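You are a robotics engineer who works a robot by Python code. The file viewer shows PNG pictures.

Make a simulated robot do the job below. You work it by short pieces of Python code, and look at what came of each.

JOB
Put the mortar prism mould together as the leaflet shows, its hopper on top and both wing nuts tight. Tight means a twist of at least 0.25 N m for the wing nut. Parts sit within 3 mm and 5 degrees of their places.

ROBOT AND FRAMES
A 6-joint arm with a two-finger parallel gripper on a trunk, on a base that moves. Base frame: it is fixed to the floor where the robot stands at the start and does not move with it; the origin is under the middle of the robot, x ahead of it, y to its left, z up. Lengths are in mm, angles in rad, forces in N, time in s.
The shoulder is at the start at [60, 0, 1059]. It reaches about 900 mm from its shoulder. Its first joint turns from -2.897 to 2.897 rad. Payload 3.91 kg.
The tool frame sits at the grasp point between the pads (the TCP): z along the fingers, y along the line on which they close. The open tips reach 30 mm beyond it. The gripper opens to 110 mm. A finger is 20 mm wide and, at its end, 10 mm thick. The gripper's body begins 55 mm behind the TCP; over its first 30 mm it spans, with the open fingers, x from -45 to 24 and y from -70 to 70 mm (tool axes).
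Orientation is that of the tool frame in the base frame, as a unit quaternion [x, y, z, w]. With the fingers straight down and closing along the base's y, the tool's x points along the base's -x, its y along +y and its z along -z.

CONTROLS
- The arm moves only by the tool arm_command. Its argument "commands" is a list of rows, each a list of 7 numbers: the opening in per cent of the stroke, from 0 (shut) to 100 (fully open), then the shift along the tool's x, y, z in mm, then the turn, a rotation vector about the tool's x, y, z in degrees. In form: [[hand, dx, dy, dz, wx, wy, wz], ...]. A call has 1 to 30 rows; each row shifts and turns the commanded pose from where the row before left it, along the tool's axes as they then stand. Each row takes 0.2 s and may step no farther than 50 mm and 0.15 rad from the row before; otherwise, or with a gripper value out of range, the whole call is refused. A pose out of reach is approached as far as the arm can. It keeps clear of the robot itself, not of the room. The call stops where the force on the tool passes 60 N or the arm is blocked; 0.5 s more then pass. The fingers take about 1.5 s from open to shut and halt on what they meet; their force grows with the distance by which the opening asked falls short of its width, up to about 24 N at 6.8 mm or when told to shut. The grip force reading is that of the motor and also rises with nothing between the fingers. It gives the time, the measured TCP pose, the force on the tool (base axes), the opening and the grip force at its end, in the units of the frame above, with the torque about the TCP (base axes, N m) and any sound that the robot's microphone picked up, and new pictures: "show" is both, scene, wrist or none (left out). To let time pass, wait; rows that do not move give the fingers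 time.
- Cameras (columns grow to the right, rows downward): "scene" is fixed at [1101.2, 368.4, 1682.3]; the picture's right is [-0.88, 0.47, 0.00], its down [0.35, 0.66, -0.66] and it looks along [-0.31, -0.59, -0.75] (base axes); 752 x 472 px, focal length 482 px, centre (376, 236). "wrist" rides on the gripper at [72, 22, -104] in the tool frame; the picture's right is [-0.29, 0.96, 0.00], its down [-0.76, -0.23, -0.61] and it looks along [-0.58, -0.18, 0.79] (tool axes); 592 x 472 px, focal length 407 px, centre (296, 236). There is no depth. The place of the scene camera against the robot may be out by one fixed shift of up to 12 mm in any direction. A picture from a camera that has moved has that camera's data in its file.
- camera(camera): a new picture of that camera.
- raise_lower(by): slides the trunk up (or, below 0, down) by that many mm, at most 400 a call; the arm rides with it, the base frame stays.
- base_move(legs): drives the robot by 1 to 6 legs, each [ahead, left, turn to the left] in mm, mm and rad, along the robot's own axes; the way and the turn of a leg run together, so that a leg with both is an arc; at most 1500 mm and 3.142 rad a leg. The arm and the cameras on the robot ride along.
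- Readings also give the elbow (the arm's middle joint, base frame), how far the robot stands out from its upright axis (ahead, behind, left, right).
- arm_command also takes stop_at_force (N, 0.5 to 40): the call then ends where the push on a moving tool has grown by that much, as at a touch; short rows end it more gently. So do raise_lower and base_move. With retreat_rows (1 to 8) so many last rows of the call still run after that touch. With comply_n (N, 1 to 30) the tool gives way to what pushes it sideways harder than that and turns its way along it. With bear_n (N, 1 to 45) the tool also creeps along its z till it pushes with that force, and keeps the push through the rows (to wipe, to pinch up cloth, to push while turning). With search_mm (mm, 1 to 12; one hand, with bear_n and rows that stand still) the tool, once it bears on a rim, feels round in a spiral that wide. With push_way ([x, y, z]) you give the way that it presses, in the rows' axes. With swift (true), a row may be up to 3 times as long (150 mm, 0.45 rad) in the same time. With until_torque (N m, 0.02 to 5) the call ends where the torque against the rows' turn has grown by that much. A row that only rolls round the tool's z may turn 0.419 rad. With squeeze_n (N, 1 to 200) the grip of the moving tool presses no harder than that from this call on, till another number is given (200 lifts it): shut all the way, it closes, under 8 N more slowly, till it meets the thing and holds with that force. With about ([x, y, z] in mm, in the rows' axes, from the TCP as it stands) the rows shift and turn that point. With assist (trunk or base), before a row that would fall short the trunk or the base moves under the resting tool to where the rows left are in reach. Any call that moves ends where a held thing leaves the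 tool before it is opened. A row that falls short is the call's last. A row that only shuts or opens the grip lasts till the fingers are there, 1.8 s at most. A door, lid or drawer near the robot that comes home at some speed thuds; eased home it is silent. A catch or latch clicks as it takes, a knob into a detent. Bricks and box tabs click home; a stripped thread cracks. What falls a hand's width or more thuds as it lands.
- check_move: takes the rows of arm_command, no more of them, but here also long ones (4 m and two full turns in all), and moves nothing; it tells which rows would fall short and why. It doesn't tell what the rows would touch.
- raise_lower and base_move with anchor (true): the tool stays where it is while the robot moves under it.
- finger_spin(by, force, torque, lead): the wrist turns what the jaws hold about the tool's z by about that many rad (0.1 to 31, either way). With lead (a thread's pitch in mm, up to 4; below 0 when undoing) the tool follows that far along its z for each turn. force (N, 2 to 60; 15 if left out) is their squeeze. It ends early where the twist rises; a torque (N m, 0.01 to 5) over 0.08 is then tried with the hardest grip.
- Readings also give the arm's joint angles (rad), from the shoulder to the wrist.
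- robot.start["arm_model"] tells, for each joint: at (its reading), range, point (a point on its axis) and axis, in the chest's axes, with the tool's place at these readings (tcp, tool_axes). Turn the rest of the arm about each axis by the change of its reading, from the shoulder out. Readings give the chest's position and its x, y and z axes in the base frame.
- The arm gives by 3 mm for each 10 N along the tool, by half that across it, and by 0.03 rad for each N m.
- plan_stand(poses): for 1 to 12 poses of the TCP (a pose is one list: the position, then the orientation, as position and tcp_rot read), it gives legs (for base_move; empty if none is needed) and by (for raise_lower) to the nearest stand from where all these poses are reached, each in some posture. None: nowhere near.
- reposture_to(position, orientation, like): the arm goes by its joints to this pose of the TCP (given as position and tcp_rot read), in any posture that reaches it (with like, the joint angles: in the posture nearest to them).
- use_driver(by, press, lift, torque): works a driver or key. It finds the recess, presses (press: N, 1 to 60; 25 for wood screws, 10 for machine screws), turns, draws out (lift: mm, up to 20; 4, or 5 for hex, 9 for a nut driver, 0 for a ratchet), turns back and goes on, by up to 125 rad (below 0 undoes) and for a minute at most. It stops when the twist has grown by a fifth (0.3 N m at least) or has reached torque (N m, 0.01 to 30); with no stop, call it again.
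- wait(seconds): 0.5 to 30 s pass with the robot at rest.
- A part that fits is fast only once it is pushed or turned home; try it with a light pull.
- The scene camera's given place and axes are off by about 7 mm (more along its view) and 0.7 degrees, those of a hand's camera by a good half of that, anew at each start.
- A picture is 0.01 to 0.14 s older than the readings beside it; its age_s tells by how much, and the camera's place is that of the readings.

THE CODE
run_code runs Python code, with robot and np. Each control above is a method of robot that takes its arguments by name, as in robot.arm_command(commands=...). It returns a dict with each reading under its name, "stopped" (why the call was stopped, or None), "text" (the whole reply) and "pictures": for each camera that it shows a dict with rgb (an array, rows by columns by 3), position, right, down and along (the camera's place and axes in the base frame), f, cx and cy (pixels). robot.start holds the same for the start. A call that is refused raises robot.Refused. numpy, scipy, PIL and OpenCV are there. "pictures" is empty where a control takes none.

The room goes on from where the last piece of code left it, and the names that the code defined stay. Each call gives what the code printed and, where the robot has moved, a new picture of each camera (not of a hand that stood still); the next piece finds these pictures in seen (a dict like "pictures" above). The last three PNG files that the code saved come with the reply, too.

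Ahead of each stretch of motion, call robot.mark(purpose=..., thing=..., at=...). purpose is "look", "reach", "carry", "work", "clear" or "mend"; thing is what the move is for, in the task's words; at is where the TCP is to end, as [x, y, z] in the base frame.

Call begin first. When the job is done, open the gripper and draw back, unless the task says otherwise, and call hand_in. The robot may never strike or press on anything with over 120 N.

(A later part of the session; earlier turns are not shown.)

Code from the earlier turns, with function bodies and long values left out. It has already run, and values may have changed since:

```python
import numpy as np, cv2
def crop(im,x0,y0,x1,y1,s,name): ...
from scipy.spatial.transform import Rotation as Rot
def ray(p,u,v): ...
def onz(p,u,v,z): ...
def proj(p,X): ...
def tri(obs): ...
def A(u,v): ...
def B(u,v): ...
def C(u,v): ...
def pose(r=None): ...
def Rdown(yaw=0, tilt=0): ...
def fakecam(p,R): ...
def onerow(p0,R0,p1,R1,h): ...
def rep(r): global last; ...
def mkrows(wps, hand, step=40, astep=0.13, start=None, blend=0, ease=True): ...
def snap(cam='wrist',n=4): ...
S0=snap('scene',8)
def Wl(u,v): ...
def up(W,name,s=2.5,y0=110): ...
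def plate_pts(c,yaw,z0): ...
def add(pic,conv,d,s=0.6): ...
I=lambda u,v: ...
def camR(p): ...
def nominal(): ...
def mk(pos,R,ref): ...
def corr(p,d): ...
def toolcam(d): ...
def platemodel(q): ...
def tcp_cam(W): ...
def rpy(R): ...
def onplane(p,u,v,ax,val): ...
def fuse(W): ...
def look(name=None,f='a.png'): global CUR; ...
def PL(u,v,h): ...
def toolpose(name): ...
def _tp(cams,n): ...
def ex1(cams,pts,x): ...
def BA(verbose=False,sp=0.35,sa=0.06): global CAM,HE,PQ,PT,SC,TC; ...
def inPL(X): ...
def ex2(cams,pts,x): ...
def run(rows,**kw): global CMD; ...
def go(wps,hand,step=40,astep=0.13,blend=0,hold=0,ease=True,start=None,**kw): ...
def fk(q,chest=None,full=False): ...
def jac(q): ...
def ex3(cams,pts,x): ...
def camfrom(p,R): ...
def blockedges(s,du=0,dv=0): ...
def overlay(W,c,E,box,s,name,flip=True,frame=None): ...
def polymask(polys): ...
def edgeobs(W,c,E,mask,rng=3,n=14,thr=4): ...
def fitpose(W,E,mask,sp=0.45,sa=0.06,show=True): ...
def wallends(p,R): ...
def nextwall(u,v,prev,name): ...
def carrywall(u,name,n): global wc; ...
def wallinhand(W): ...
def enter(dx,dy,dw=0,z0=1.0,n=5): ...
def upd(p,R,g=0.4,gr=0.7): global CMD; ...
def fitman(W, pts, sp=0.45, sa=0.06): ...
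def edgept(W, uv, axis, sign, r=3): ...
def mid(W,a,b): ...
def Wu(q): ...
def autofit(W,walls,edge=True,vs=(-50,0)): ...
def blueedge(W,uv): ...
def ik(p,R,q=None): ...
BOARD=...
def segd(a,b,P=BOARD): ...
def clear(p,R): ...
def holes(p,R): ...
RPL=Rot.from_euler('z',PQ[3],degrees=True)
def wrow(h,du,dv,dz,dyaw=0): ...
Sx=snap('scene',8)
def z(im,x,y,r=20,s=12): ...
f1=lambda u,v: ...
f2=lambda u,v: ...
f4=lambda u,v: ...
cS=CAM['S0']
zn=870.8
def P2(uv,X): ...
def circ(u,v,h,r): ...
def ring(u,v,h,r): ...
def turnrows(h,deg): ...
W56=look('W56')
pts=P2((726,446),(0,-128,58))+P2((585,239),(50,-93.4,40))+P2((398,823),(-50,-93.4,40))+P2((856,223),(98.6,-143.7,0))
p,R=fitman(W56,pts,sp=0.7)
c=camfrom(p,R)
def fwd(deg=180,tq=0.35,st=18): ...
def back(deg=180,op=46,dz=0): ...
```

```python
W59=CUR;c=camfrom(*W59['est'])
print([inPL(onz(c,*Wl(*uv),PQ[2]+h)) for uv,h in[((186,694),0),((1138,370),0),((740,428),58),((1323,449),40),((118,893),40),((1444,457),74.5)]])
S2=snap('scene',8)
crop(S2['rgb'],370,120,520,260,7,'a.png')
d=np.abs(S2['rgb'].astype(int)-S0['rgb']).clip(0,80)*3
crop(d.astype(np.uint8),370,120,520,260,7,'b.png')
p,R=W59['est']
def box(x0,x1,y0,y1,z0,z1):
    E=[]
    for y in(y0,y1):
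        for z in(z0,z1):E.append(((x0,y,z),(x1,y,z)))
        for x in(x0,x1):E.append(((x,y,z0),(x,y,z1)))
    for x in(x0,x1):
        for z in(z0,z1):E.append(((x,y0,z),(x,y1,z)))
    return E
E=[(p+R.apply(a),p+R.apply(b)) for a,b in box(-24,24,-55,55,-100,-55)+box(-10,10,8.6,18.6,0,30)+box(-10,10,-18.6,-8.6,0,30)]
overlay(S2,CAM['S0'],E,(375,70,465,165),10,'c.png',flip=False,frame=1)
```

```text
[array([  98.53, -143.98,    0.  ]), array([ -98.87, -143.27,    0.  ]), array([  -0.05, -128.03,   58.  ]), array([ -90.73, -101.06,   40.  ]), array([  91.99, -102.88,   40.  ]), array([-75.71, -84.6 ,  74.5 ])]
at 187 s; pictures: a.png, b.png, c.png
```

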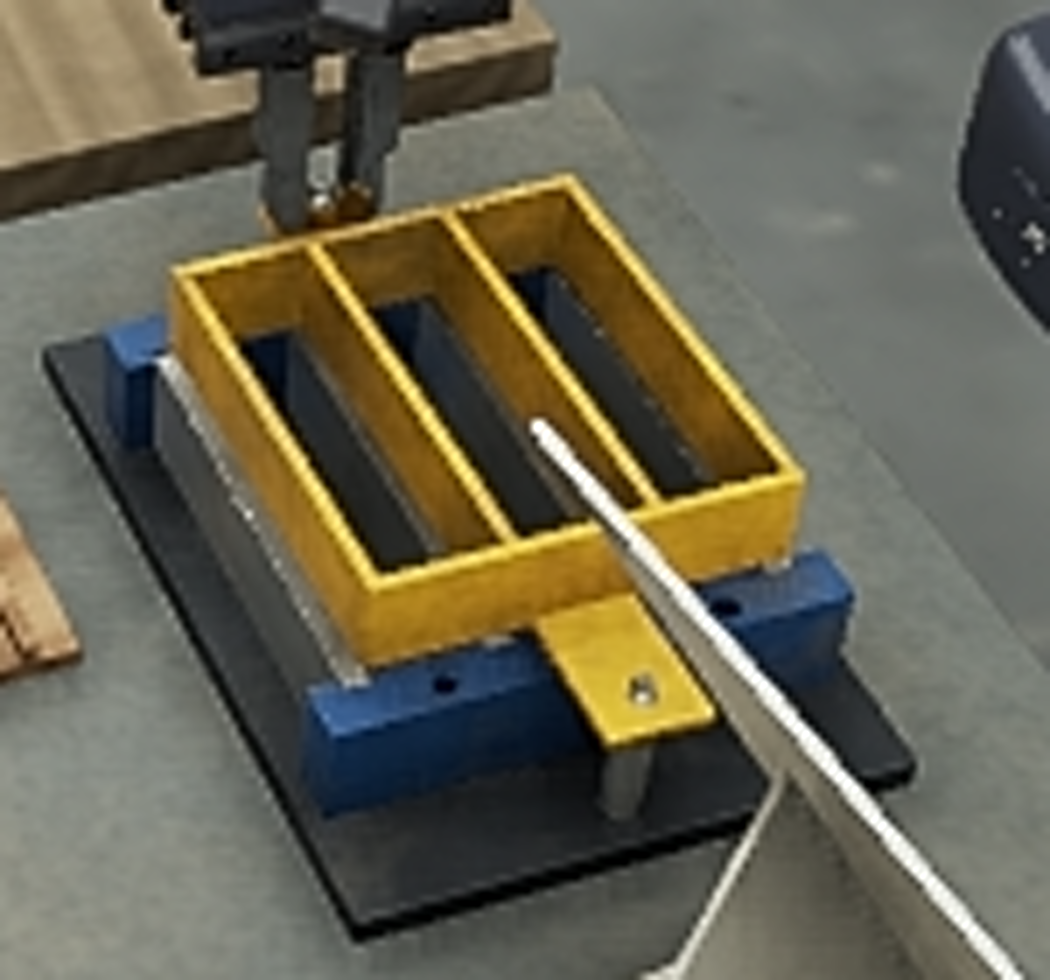

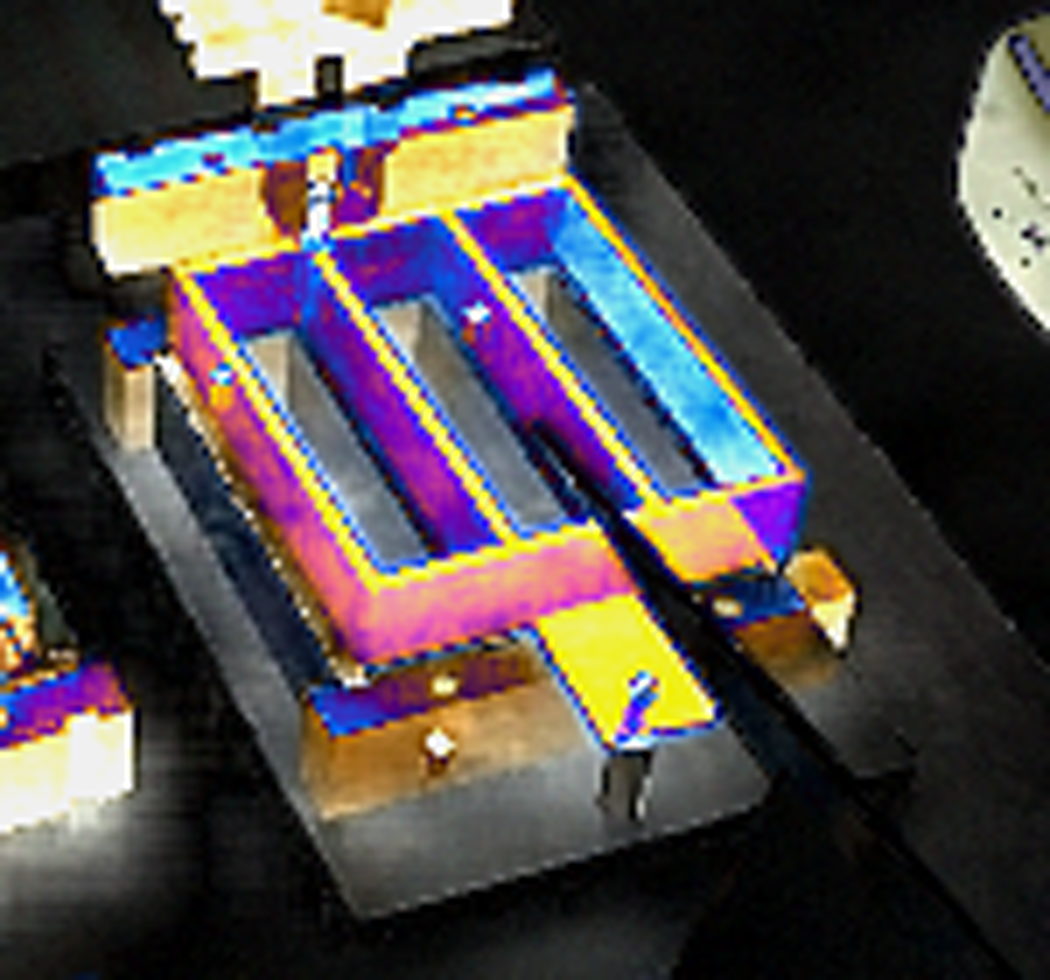

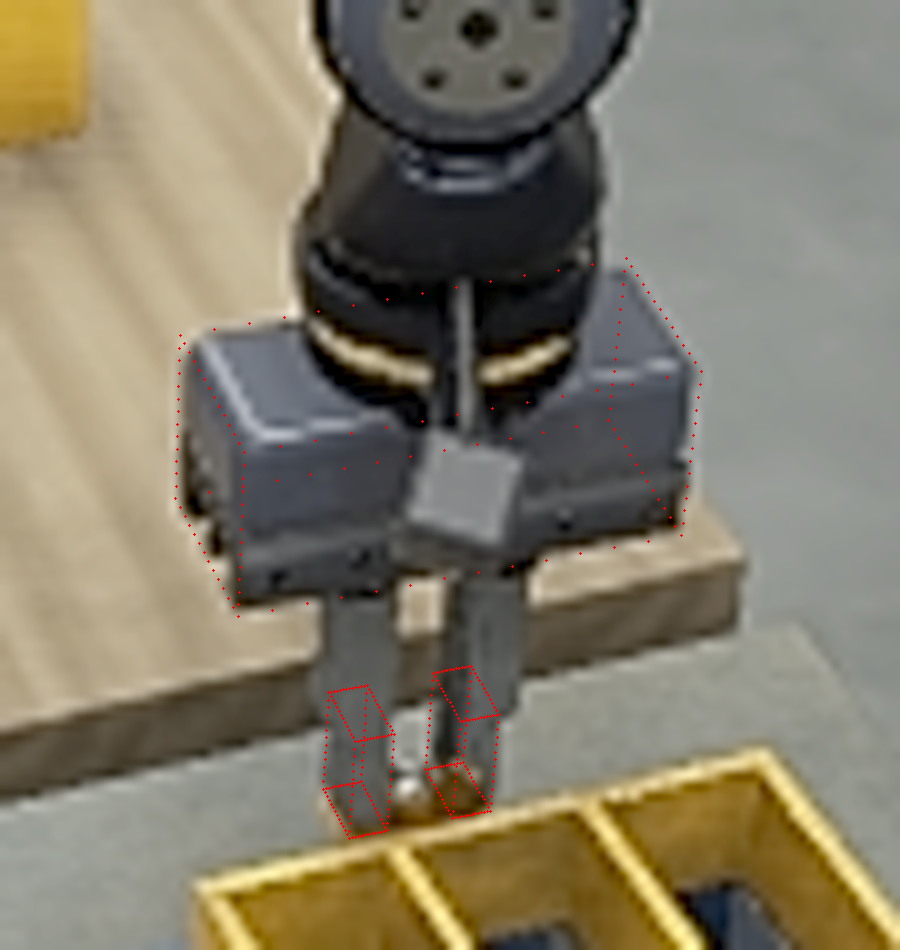

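```python
def lift(S):
    # rise of the hopper's far tab against the picture taken when it was set down
    def yel(im):
        im=im.astype(np.float32);return np.clip((im[...,0]-im[...,2])/(im.sum(2)+30)*3,0,1)[204:234,440:476]
    a,b=yel(Sx['rgb']),yel(S['rgb'])
    wm=np.eye(2,3,dtype=np.float32);_,wm=cv2.findTransformECC(a,b,wm,cv2.MOTION_TRANSLATION,(3,200,1e-6),None,3)
    X=PL(0,128,44);J=np.c_[proj(cS,X+RPL.apply([1,0,0]))-proj(cS,X),proj(cS,X+[0,0,1])-proj(cS,X)]
    return np.linalg.solve(J,wm[:,2])
print('u shift, lift',lift(S2))
CMD=pose()
robot.mark(purpose='mend',thing='first wing nut',at=[564.2,-431.6,949])
r=run(turnrows(0,-170))
S3=snap('scene',8);print('u shift, lift',lift(S3))
W60=look('W60');crop(S3['rgb'],370,120,520,260,7,'b.png')
```

```text
u shift, lift [-2.02  5.83]
t 189.0 p [ 565.1 -430.9  949.8] rpy [ 0.13 -0.22 67.  ] F [0.2, 2.9, -0.5] T [0.01, 0.0, -0.12] open 16.2 grip 23.9 stopped: None
    ["joints allow a turn about the tool's z of: [4.538, -1.222]"]
u shift, lift [-1.35 -0.22]
est [ 564.47 -430.95  950.24] [ 0.2  -0.18 66.99] camraw [ 563.85 -431.01  950.68]
at 189 s; pictures: scene, wrist, a.png, b.png
```

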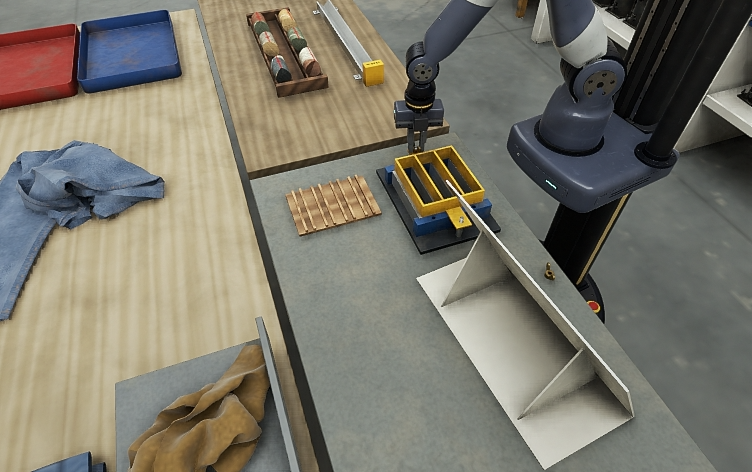

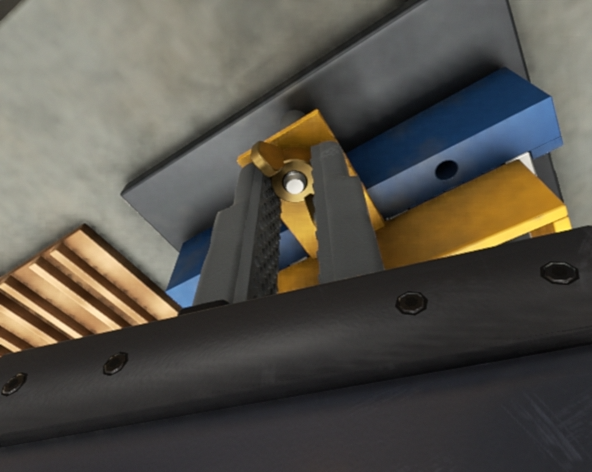

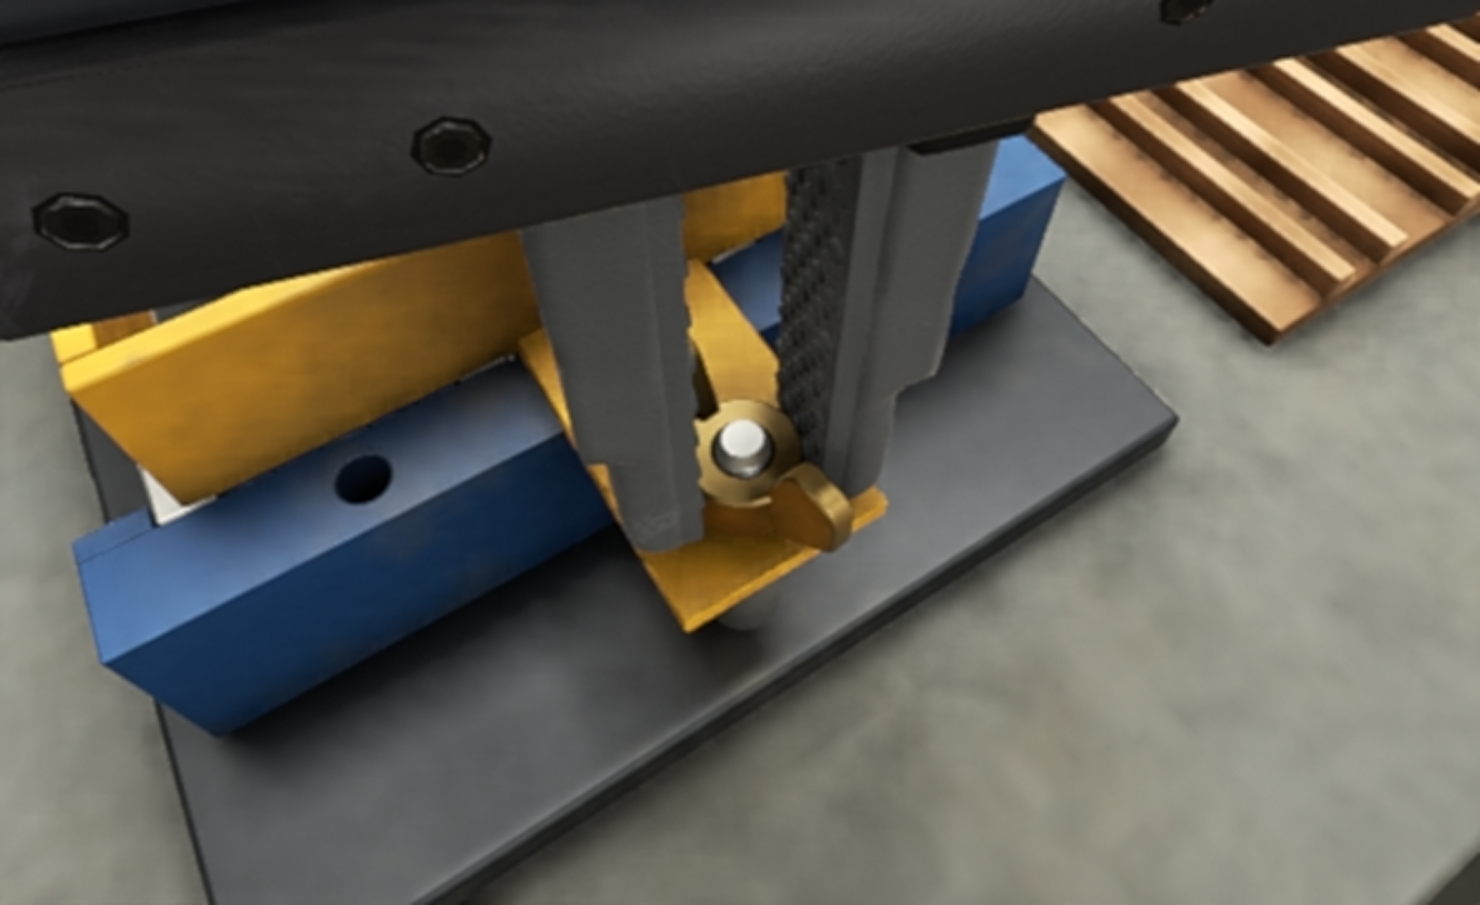

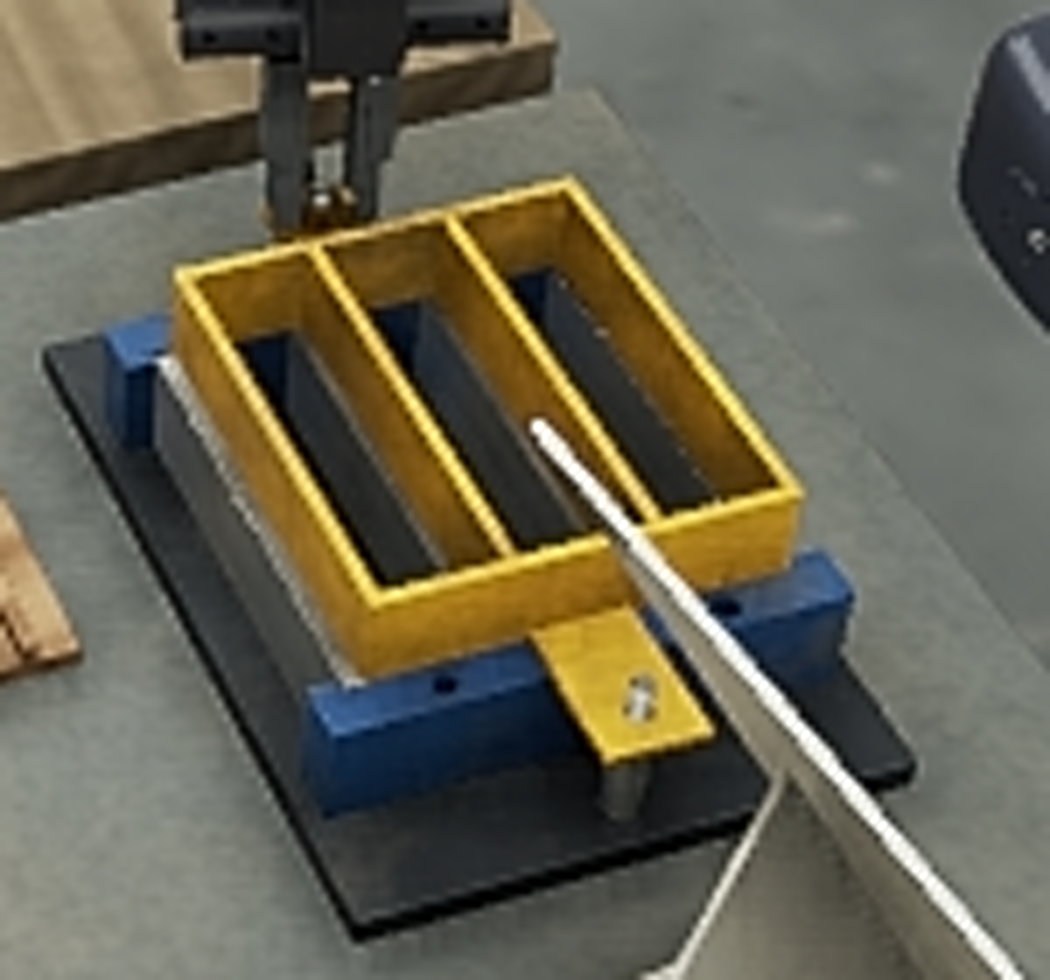

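```python
robot.mark(purpose='clear',thing='first wing nut',at=[564.2,-431.6,1000])
run([[34,0,0,0,0,0,0]])
W61=look('W61','b.png');CMD=pose();upd(*W61['est'],g=0.4,gr=0.5)
p,R=CMD
N2=np.array([492.4,0.6]);RN=Rdown(66.5)
robot.mark(purpose='reach',thing='second wing nut',at=[*N2,891.5])
go([(np.r_[p[:2],1008],R),((505,-190,1008),RN),(np.r_[N2,955],RN),(np.r_[N2,920],RN)],34,step=32,blend=18,hold=1)
W62=look('W62');upd(*W62['est'],g=0.3,gr=0.5)
```

```text
t 189.8 p [ 565.3 -432.3  949.3] rpy [ 0.19  0.29 67.  ] F [-0.2, 0.4, -0.3] T [-0.02, 0.0, -0.01] open 37.0 grip 0.2 stopped: None
    ['mean force: [0.12, 1.19, -0.24]', "joints allow a turn about the tool's z of: [4.538, -1.222]"]
est [ 564.55 -432.09  949.8 ] [ 0.24  0.34 66.99] camraw [ 563.81 -431.87  950.29]
actual-cmd [-0.75  0.21  0.5 ] [-0.03  0.07 -0.01]
t 194.4 p [492.9   0.3 922.4] rpy [-0.16 -0.03 66.49] F [-1.1, -0.2, 0.5] T [-0.01, -0.03, 0.01] open 37.0 grip 0.0 stopped: None
    ["joints allow a turn about the tool's z of: [3.316, -2.618]"]
est [492.59   0.67 921.86] [-0.17 -0.05 66.43] camraw [492.28   1.05 921.32]
actual-cmd [0.19 0.07 1.86] [-0.02 -0.18 -0.07]
at 194 s; pictures: scene, wrist, b.png, a.png
```

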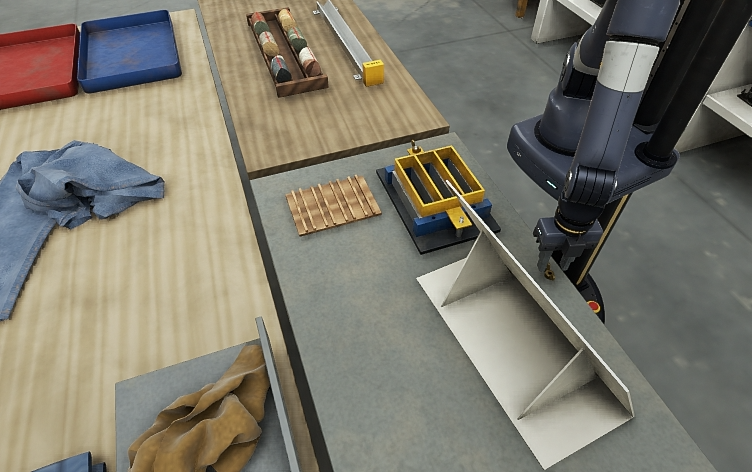

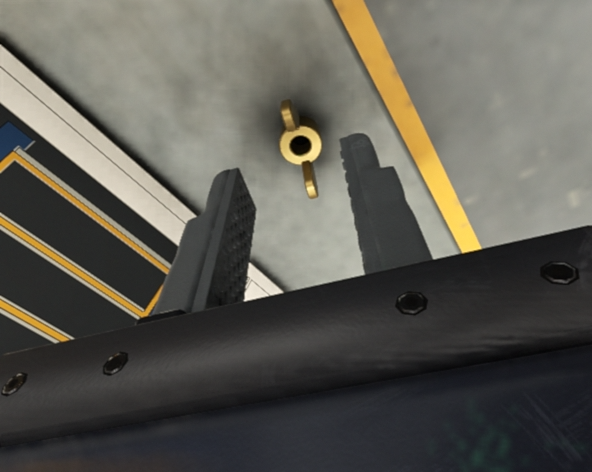

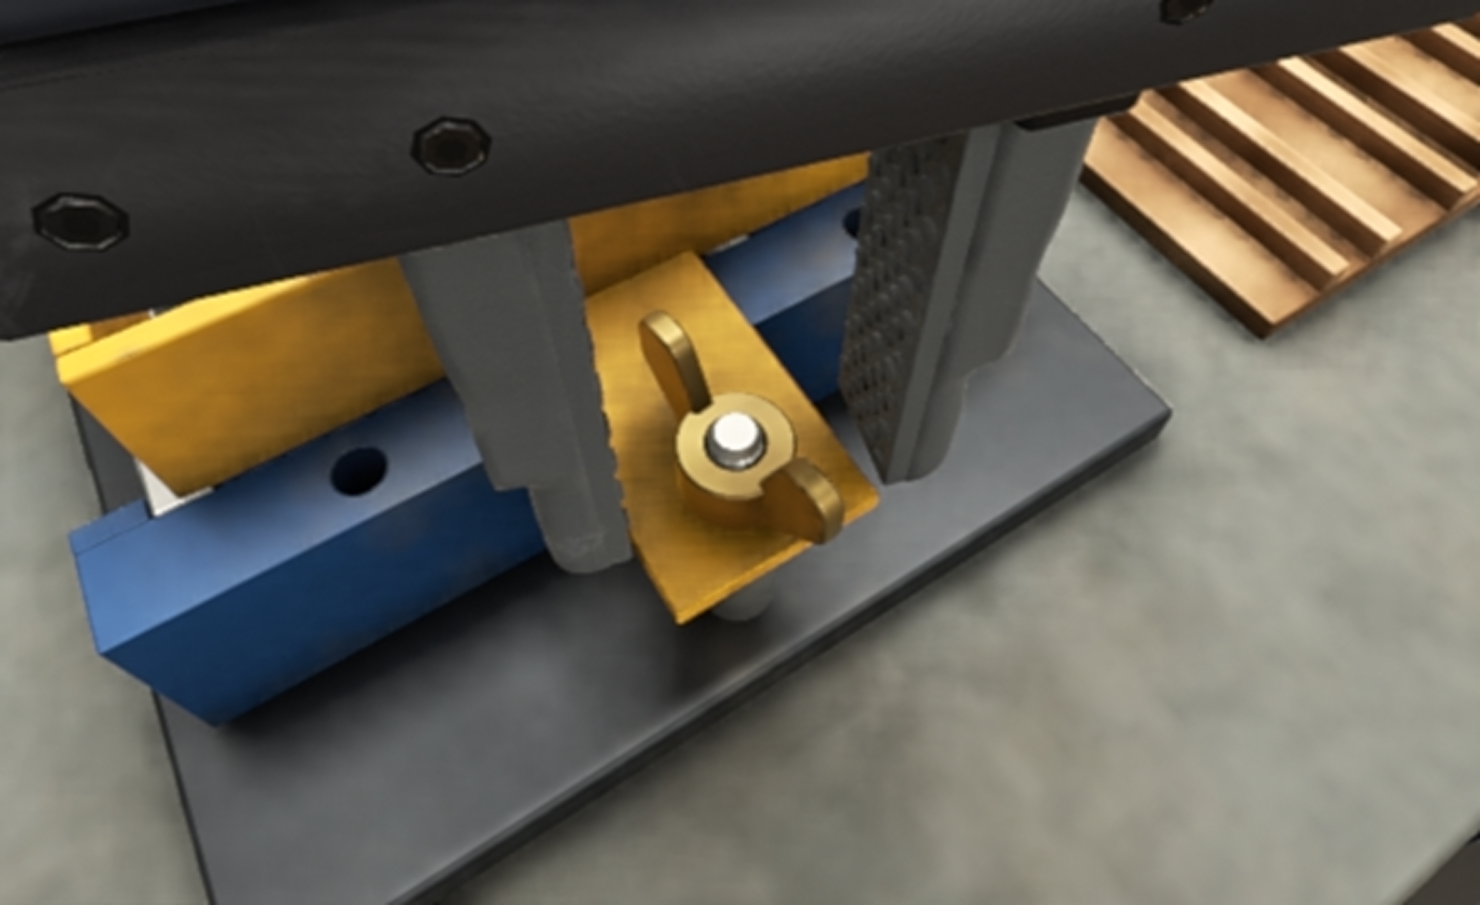

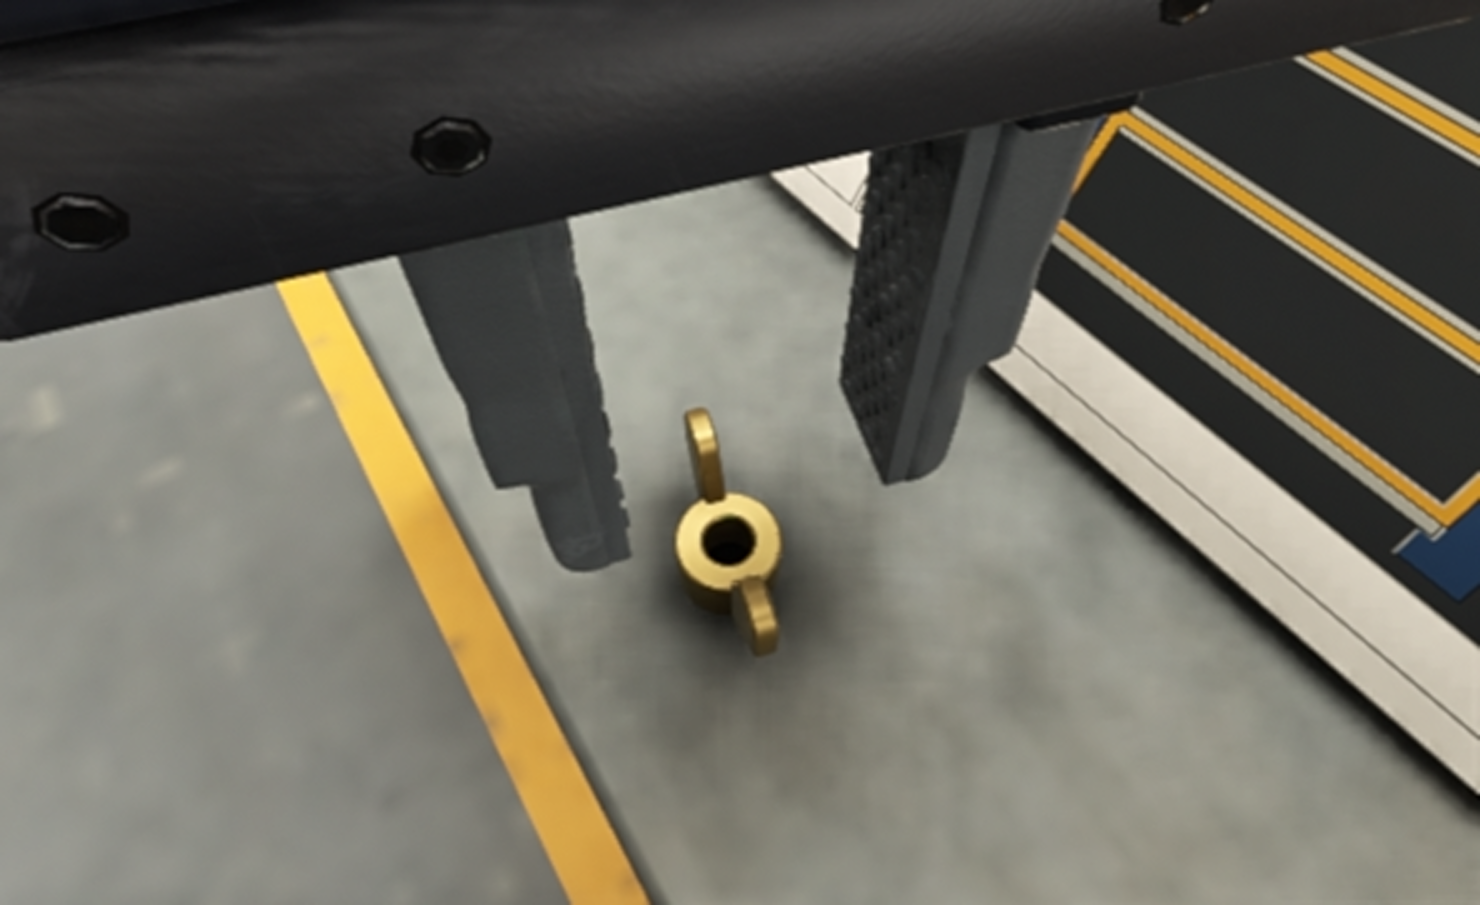

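```python
c=camfrom(*W62['est'])
n=onz(c,*Wl(728.5,540.5),zn);a=onz(c,*Wl(699,417),880.5);b=onz(c,*Wl(764,637),880.5)
yN=np.degrees(np.arctan2(*(a-b)[1::-1]));print(n,yN,np.linalg.norm(onz(c,*Wl(676,546),zn)-onz(c,*Wl(781,537),zn)))
c1=camfrom(*W61['est']);a=onz(c1,*Wl(661,322),936.5);b=onz(c1,*Wl(829,512),936.5);yN1=np.degrees(np.arctan2(*(a-b)[1::-1]));print('nut1 wings',yN1)
d=n[:2]-W62['est'][0][:2]
tg=np.r_[0.5*(CMD[0][:2]+d)+0.5*n[:2],891.0]
go([(tg,Rdown(yN))],34,step=10,hold=1)
W63=look('W63');upd(*W63['est'],g=0.3,gr=0.5)
```

```text
[489.17  -0.7  870.8 ] 64.82123981566282 17.43796376172497
nut1 wings 87.05187432229698
t 195.9 p [489.2   0.5 893.2] rpy [ 0.16  0.04 64.93] F [0.2, 0.0, -0.2] T [-0.01, 0.02, -0.02] open 37.0 grip 0.1 stopped: None
    ["joints allow a turn about the tool's z of: [3.316, -2.618]"]
est [489.49   0.49 892.88] [ 0.16  0.09 64.9 ] camraw [489.79   0.48 892.55]
actual-cmd [0.39 1.22 1.88] [-0.01  0.19  0.08]
at 196 s; pictures: scene, wrist, a.png
```

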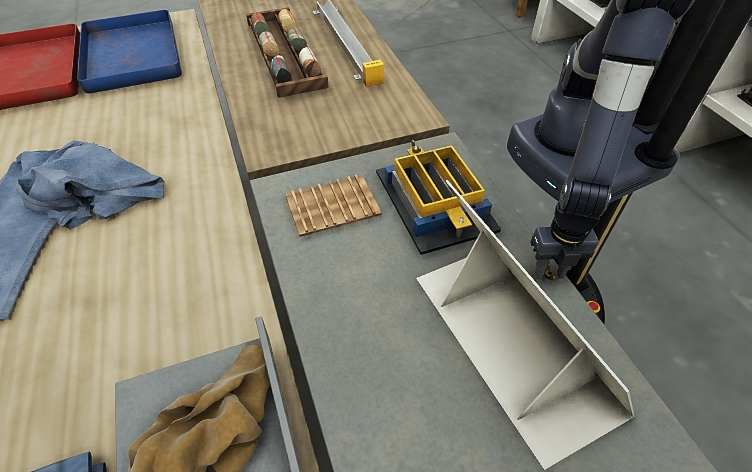

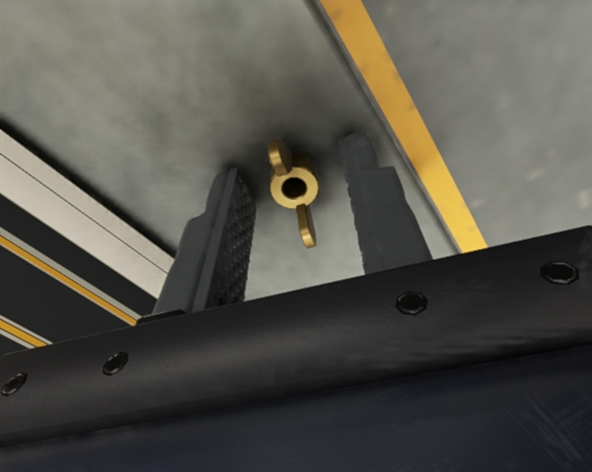

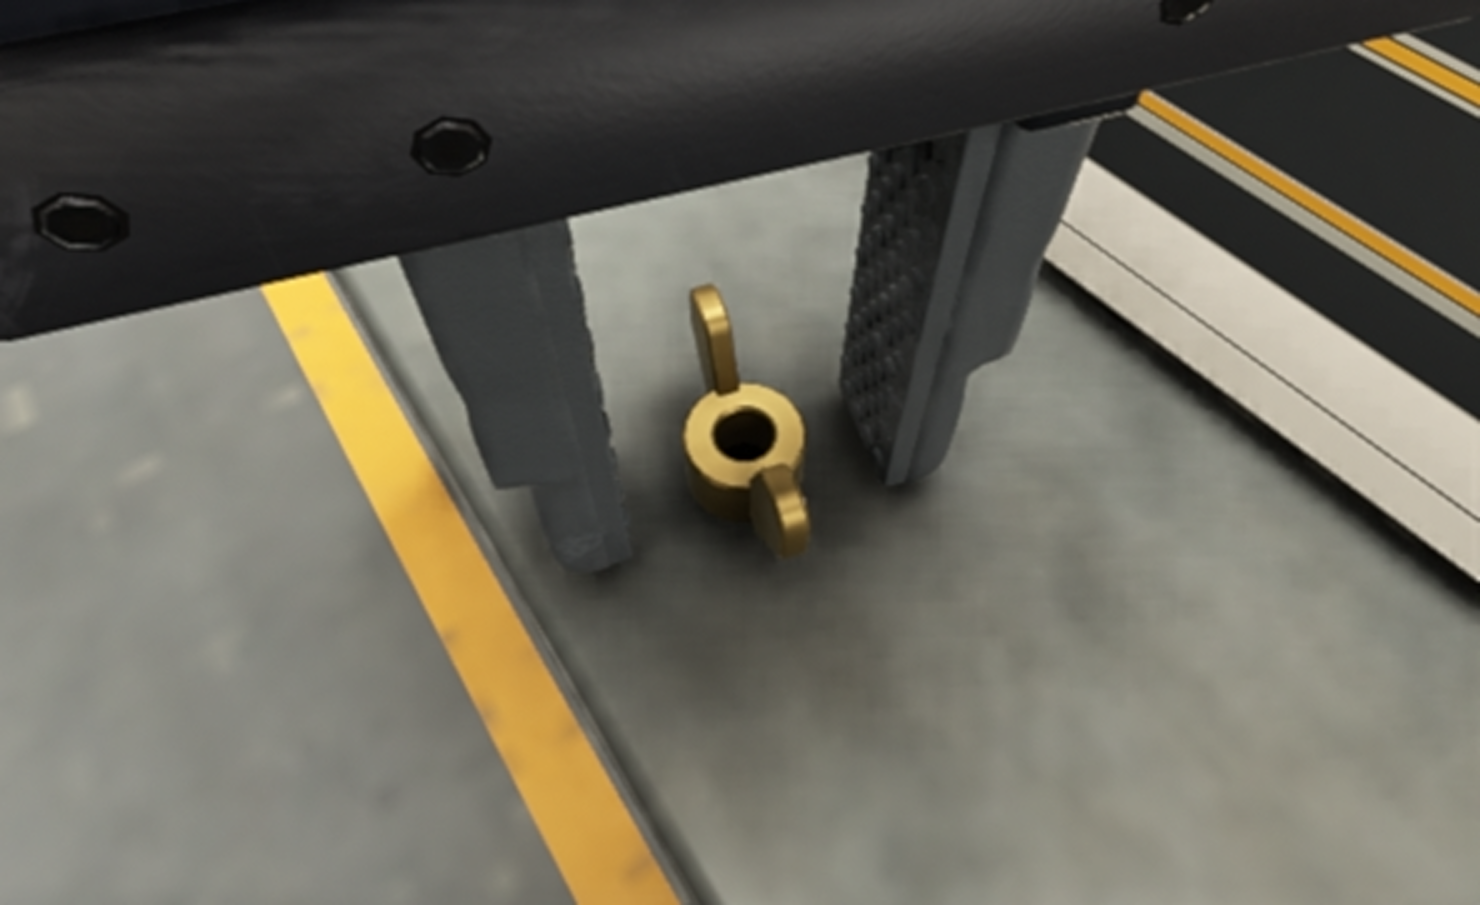

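```python
zt_=W63['est'][0][2]-zn
nt=onz(TC,*Wl(745,433),zt_);print(nt)
assert abs(nt[0])<0.9
HB_=[(-24,24,-55,55,-100,-55),(-45,-24,-18,18,-105,-55),(24,125,0,50,-150,-95),(-12,12,-40,40,-55,33),(-42,42,-42,42,-245,-100)]
def handclear(p,R):
    P=R.inv().apply(BOARD-p);out=[]
    for b in HB_:
        lo=np.array(b[::2]);hi=np.array(b[1::2]);out.append(np.linalg.norm(np.maximum(0,np.maximum(lo-P,P-hi)),axis=1).min())
    return np.array(out)
SL=PL(0,128,58);print(SL)
RS=Rdown(170)
p,R=CMD
wp=[(p+[0,0,45],R),((505,-180,990),Rdown(150)),(np.r_[SL[:2]+[-10,-8],990],RS),(np.r_[SL[:2],983],RS)]
rows=mkrows(wp,0,28,0.145,CMD,14);cl=[]
for w in rows:
    p=p+R.apply(w[1:4]);R=R*Rot.from_rotvec(np.radians(w[4:7]));cl.append(handclear(p,R))
print(np.min(cl,0),clear(p,R))
for y in range(170,-90,-15): print(y,handclear(np.r_[SL[:2],949],Rdown(y)).round())
assert np.min(cl)>10
run([[0,0,0,0,0,0,0]])
robot.mark(purpose='carry',thing='second wing nut',at=(SL+[0,0,25]).tolist())
go(wp,0,step=28,astep=0.145,blend=14,hold=1)
W64=look('W64');upd(*W64['est'],g=0.0,gr=0.3)
```

```text
[ 0.06 -0.86 22.08]
[ 600.4  -178.2   928.17]
[18.25 72.5  67.51 17.11 33.84] (array([-0.21,  0.56,  0.  ,  1.88,  0.  ,  0.69, -2.76]), 133, 60)
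170 [ 7. 58. 65. 16. 24.]
155 [10. 51. 73. 16. 33.]
140 [ 9. 45. 79. 19. 37.]
125 [ 6. 38. 84. 24. 35.]
110 [15. 29. 89. 32. 29.]
95 [27. 20. 93. 41. 21.]
80 [38. 17. 96. 42. 24.]
65 [40. 20. 97. 33. 33.]
50 [38. 19. 97. 24. 37.]
35 [33. 17. 93. 18. 35.]
20 [24. 24. 85. 16. 29.]
5 [12. 35. 74. 17. 21.]
-10 [ 7. 44. 62. 16. 24.]
-25 [10. 51. 49. 16. 33.]
-40 [ 9. 58. 37. 19. 37.]
-55 [ 6. 66. 26. 24. 35.]
-70 [15. 73. 20. 32. 29.]
-85 [27. 80. 10. 41. 21.]
t 196.6 p [489.2   0.6 893.5] rpy [ 0.16  0.04 64.93] F [0.9, -0.4, -0.4] T [0.03, 0.01, -0.01] open 17.0 grip 24.4 stopped: None
    ['mean force: [0.36, -0.2, 0.21]', "joints allow a turn about the tool's z of: [3.316, -2.618]"]
t 200.6 p [ 600.5 -179.8  981.3] rpy [  0.02  -0.23 170.02] F [0.0, -0.4, 0.1] T [0.01, -0.02, -0.01] open 17.0 grip 24.2 stopped: None
    ["joints allow a turn about the tool's z of: [5.76, -0.175]"]
est [ 599.37 -180.33  981.01] [  0.01  -0.16 169.98] camraw [ 598.24 -180.87  980.72]
actual-cmd [-1.03 -2.13 -1.99] [ 0.02  0.16 -0.02]
at 201 s; pictures: scene, wrist, a.png
```

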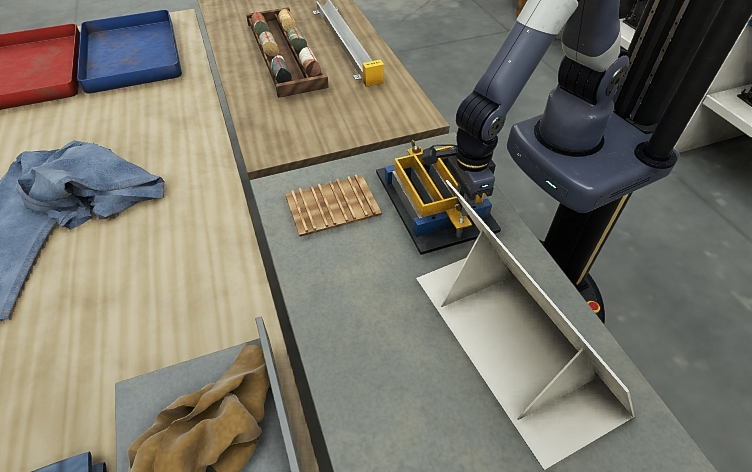

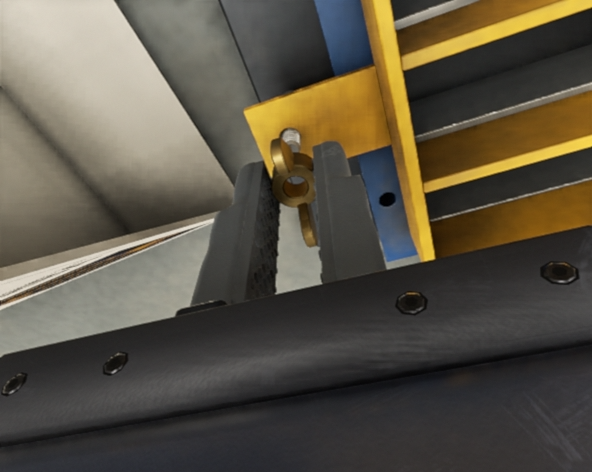

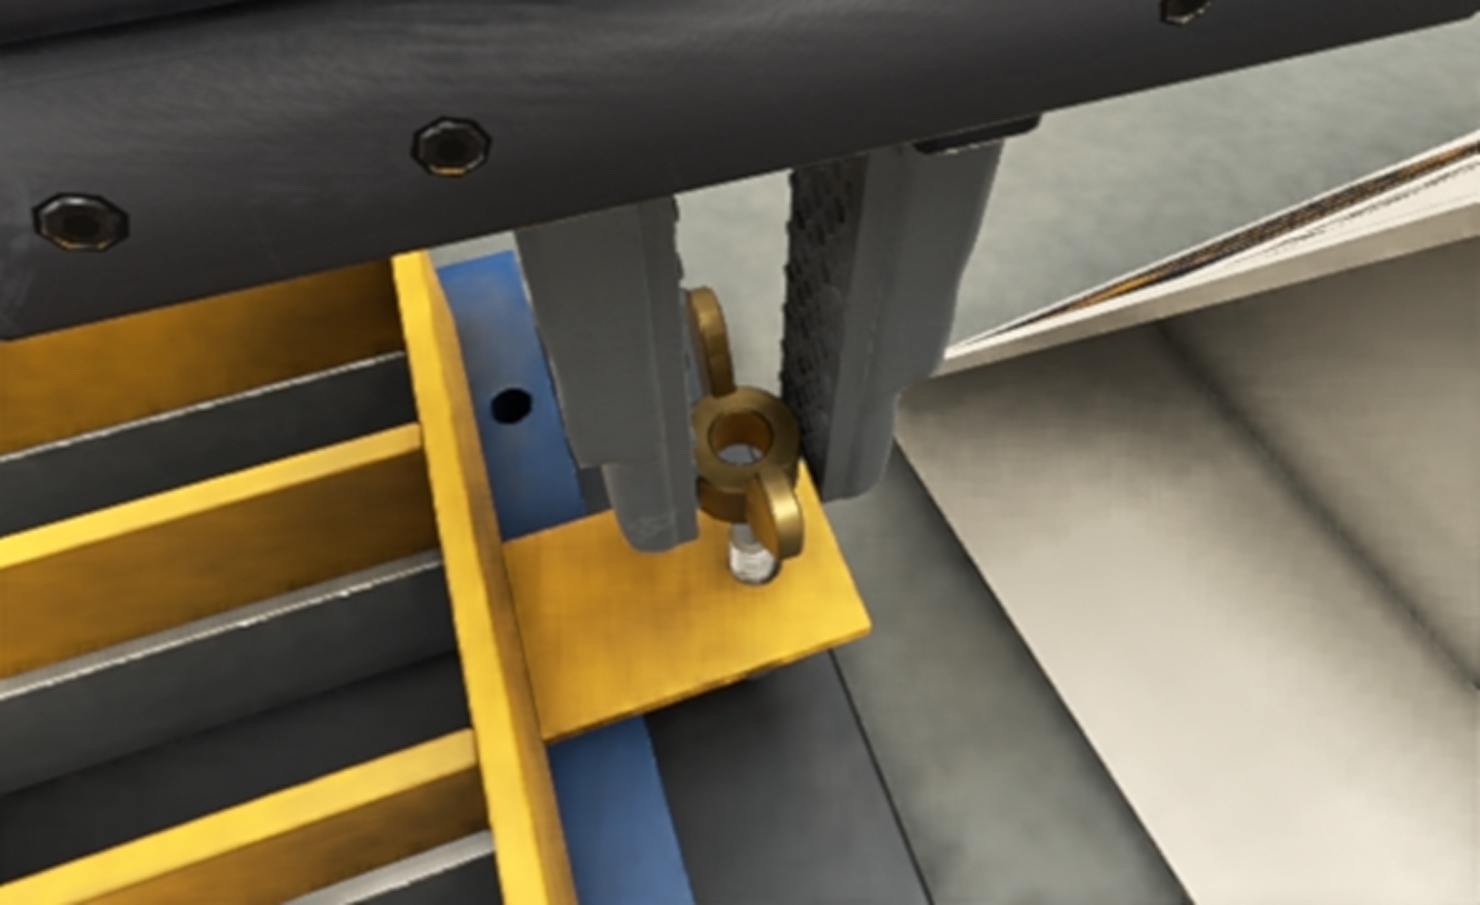

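```python
pts=P2((511,405),(-50,93.3,40))+[((693,900),40,1,102.2),((642,720),40,1,102.2),((930,900),0,1,143.9),((833,660),0,1,143.9),((480,258),40,0,-91.6)]
p,R=fitman(W64,pts,sp=0.8);c=camfrom(p,R)
nb=onz(TC,*Wl(741,436.5),zt_+0.3);print(nb);nb=nb+[0,0,12]
print(p,rpy(R),inPL(p+R.apply(nb)),inPL(CMD[0]))
print('foot',[inPL(onz(c,*Wl(*uv),861)) for uv in[(897,440),(1190,900)]])
for uv in[(1000,347),(1250,273),(1478,205)]:
    o,d=ray(c,*Wl(*uv));o=inPL(o);d=RPL.inv().apply(d);n_=np.array([-0.112,1,0]);t=(186.0-o@n_)/(d@n_);print('edge',o+t*d)
print('tab',[inPL(onz(c,*Wl(*uv),PQ[2]+44.3)) for uv in[(872,628),(752,562)]])
overlay(W64,c,ring(0,128,58,3.3)+ring(0,128,44,4),(255,100,335,215),9,'a.png')
```

```text
delta [-0.21  0.42  0.44  0.    0.01  0.  ] res [-0.12  0.17 -0.01 -0.2   0.09 -0.14  0.19]
[ 0.28 -0.19 22.38]
[ 599.16 -179.91  981.45] [  0.01  -0.16 169.98] [ -0.8 126.3  76.9] [  0.   128.   112.83]
foot [array([-40.88, 182.08,  -9.17]), array([ 71.4 , 193.46,  -9.17])]
edge [-18.61 183.92  60.81]
edge [ 14.78 187.66 119.6 ]
edge [ 30.05 189.37 146.58]
tab [array([ 17.96, 143.7 ,  44.3 ]), array([ -0.18, 128.13,  44.3 ])]
at 201 s; pictures: a.png
```

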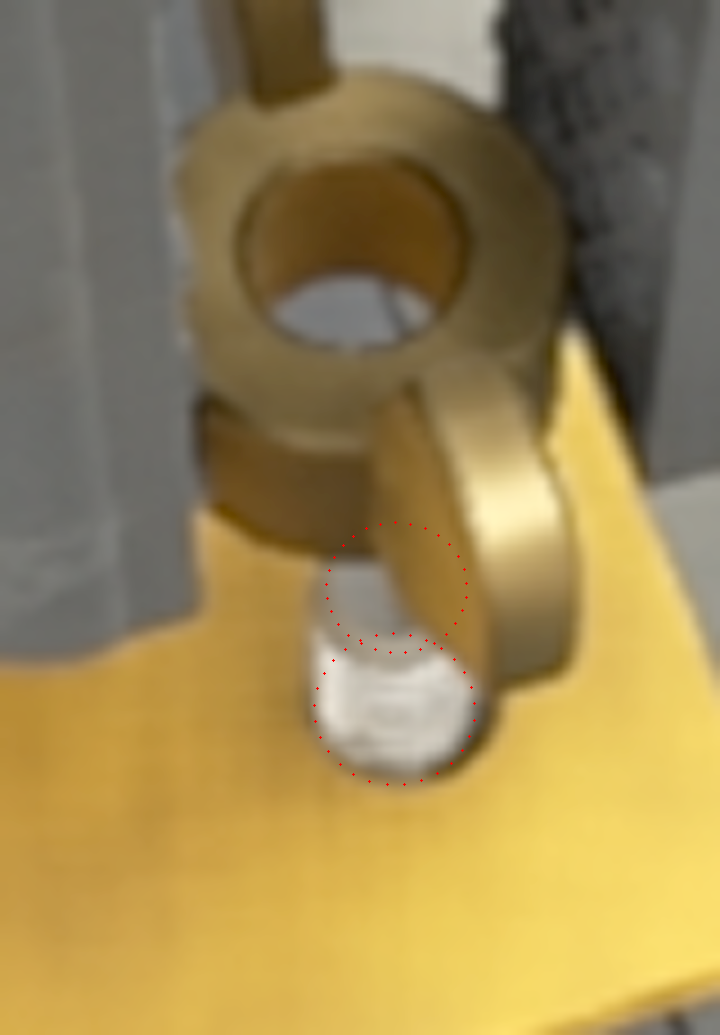

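```python
CMD=(p+0.35*(CMD[0]-p),CMD[1])
go([(PL(0,128,62)-RS.apply(nb),RS)],0,step=8,hold=1)
W65=look('W65')
c=camfrom(*W65['est'])
print([Wu(proj(c,PL(*X))) for X in[(-50,93.3,40),(17.96,143.7,44.3)]])
```

```text
t 201.5 p [ 601.  -176.8  966.8] rpy [  0.02  -0.23 169.9 ] F [0.3, -0.8, 0.0] T [0.01, -0.01, 0.03] open 17.0 grip 24.1 stopped: None
    ["joints allow a turn about the tool's z of: [5.76, -0.175]"]
est [ 600.3  -177.46  966.52] [  0.06  -0.18 169.9 ] camraw [ 599.59 -178.12  966.23]
[(np.float64(482.1025946860185), np.float64(365.46830995653283)), (np.float64(865.0132428003235), np.float64(595.3134095612559))]
at 202 s; pictures: scene, wrist, a.png
```

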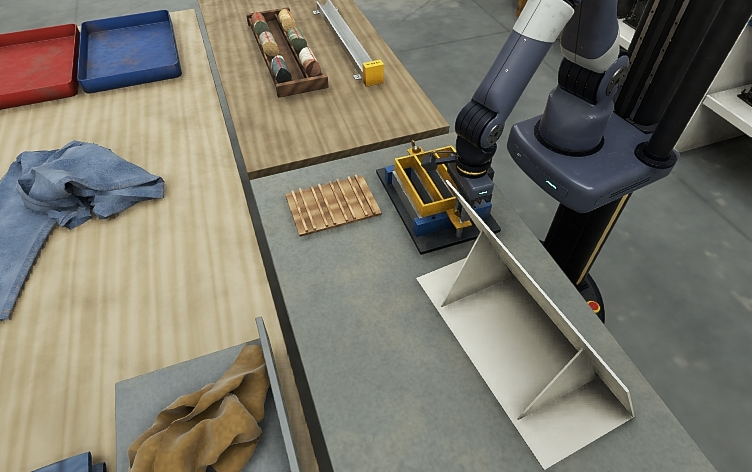

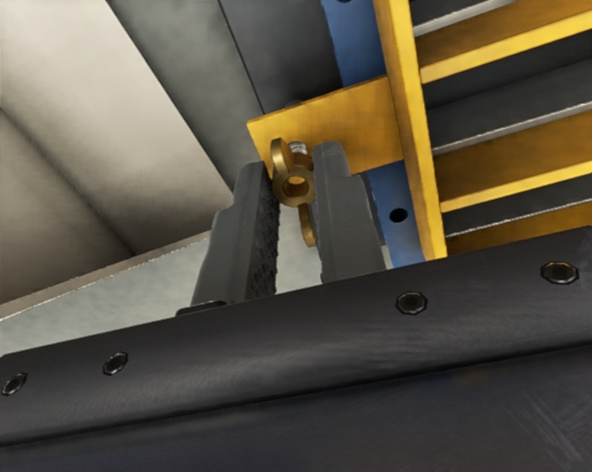

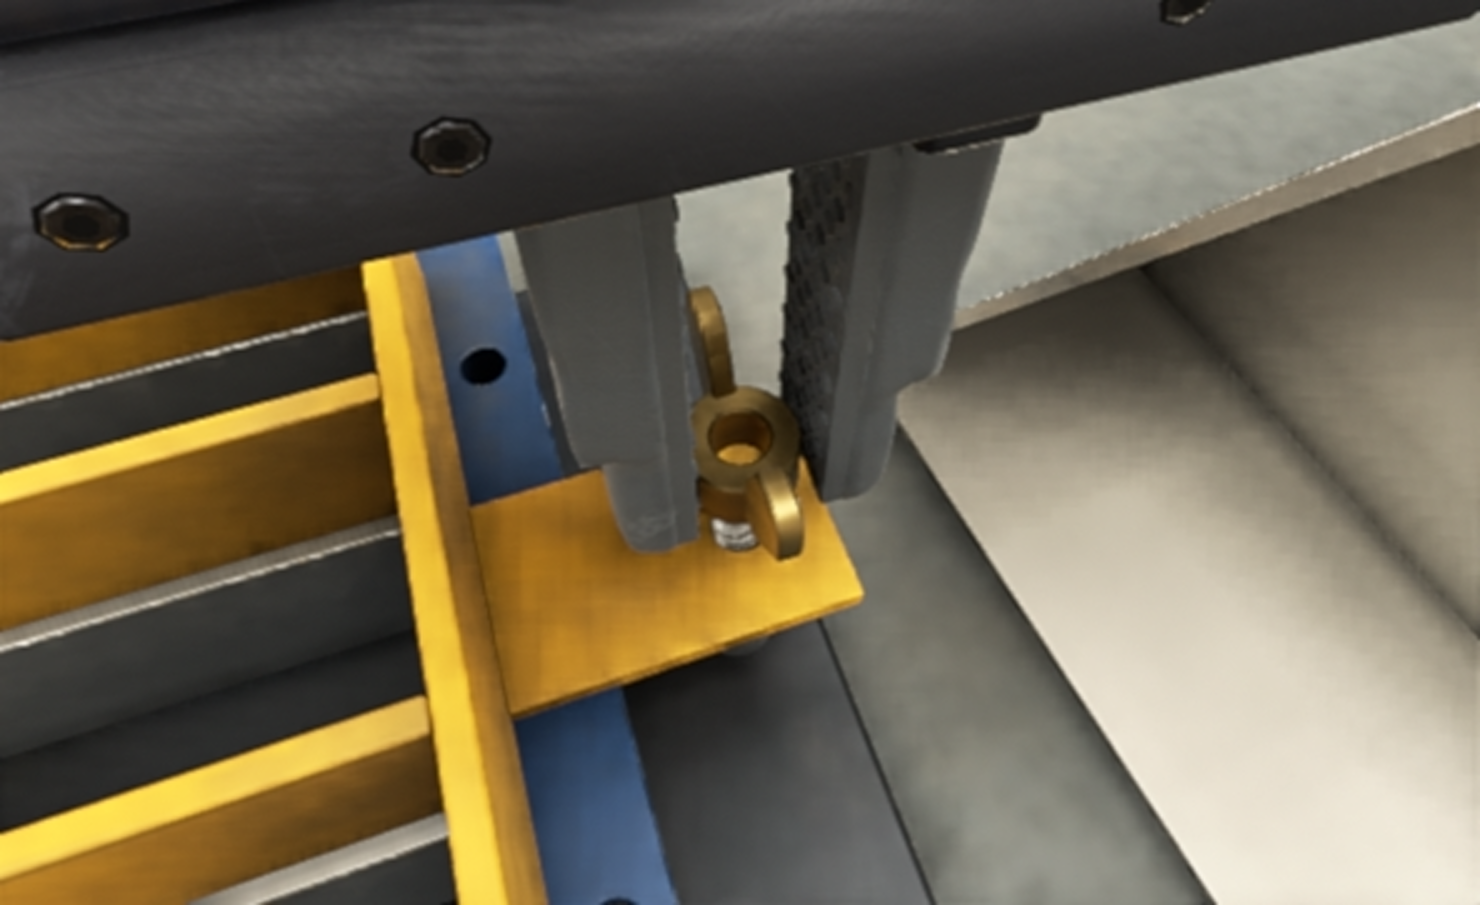

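```python
pts=P2((483,366),(-50,93.3,40))+P2((864,596),(17.96,143.7,44.3))+[((677,900),40,1,102.2),((931,900),0,1,143.9)]
p,R=fitman(W65,pts,sp=0.7);m=inPL(p+R.apply(nb));print(p,rpy(R),m)
r=run([wrow(0,-0.7*m[0],-0.7*(m[1]-128),-1.5)]+[[0,0,0,1.5,0,0,0]]*10,stop_at_force=4)
W66=look('W66');print(inPL(W66['est'][0]+W66['est'][1].apply(nb)))
```

```text
delta [ 0.02 -0.05  0.27  0.   -0.    0.  ] res [ 0.01  0.08 -0.01 -0.17  0.31 -0.19]
[ 600.32 -177.51  966.79] [  0.06  -0.18 169.9 ] [ -0.   128.82  62.24]
t 204.2 p [ 602.3 -178.5  953.1] rpy [  0.02  -0.23 169.9 ] F [-0.3, 2.1, -1.6] T [0.07, -0.02, -0.02] open 17.0 grip 24.3 stopped: stopped in row 11: the force on the tool changed by as much as was asked; the commanded pose now lies on the row's line, as far along as the tool got
    ["joints allow a turn about the tool's z of: [5.76, -0.175]", "stopped in row 11: the force on the tool changed by as much as was asked; the commanded pose now lies on the row's line, as far along as the tool got"]
est [ 601.39 -178.08  953.16] [  0.02  -0.27 169.9 ] camraw [ 600.48 -177.66  953.23]
[  1.09 128.43  48.61]
at 204 s; pictures: scene, wrist, a.png
```

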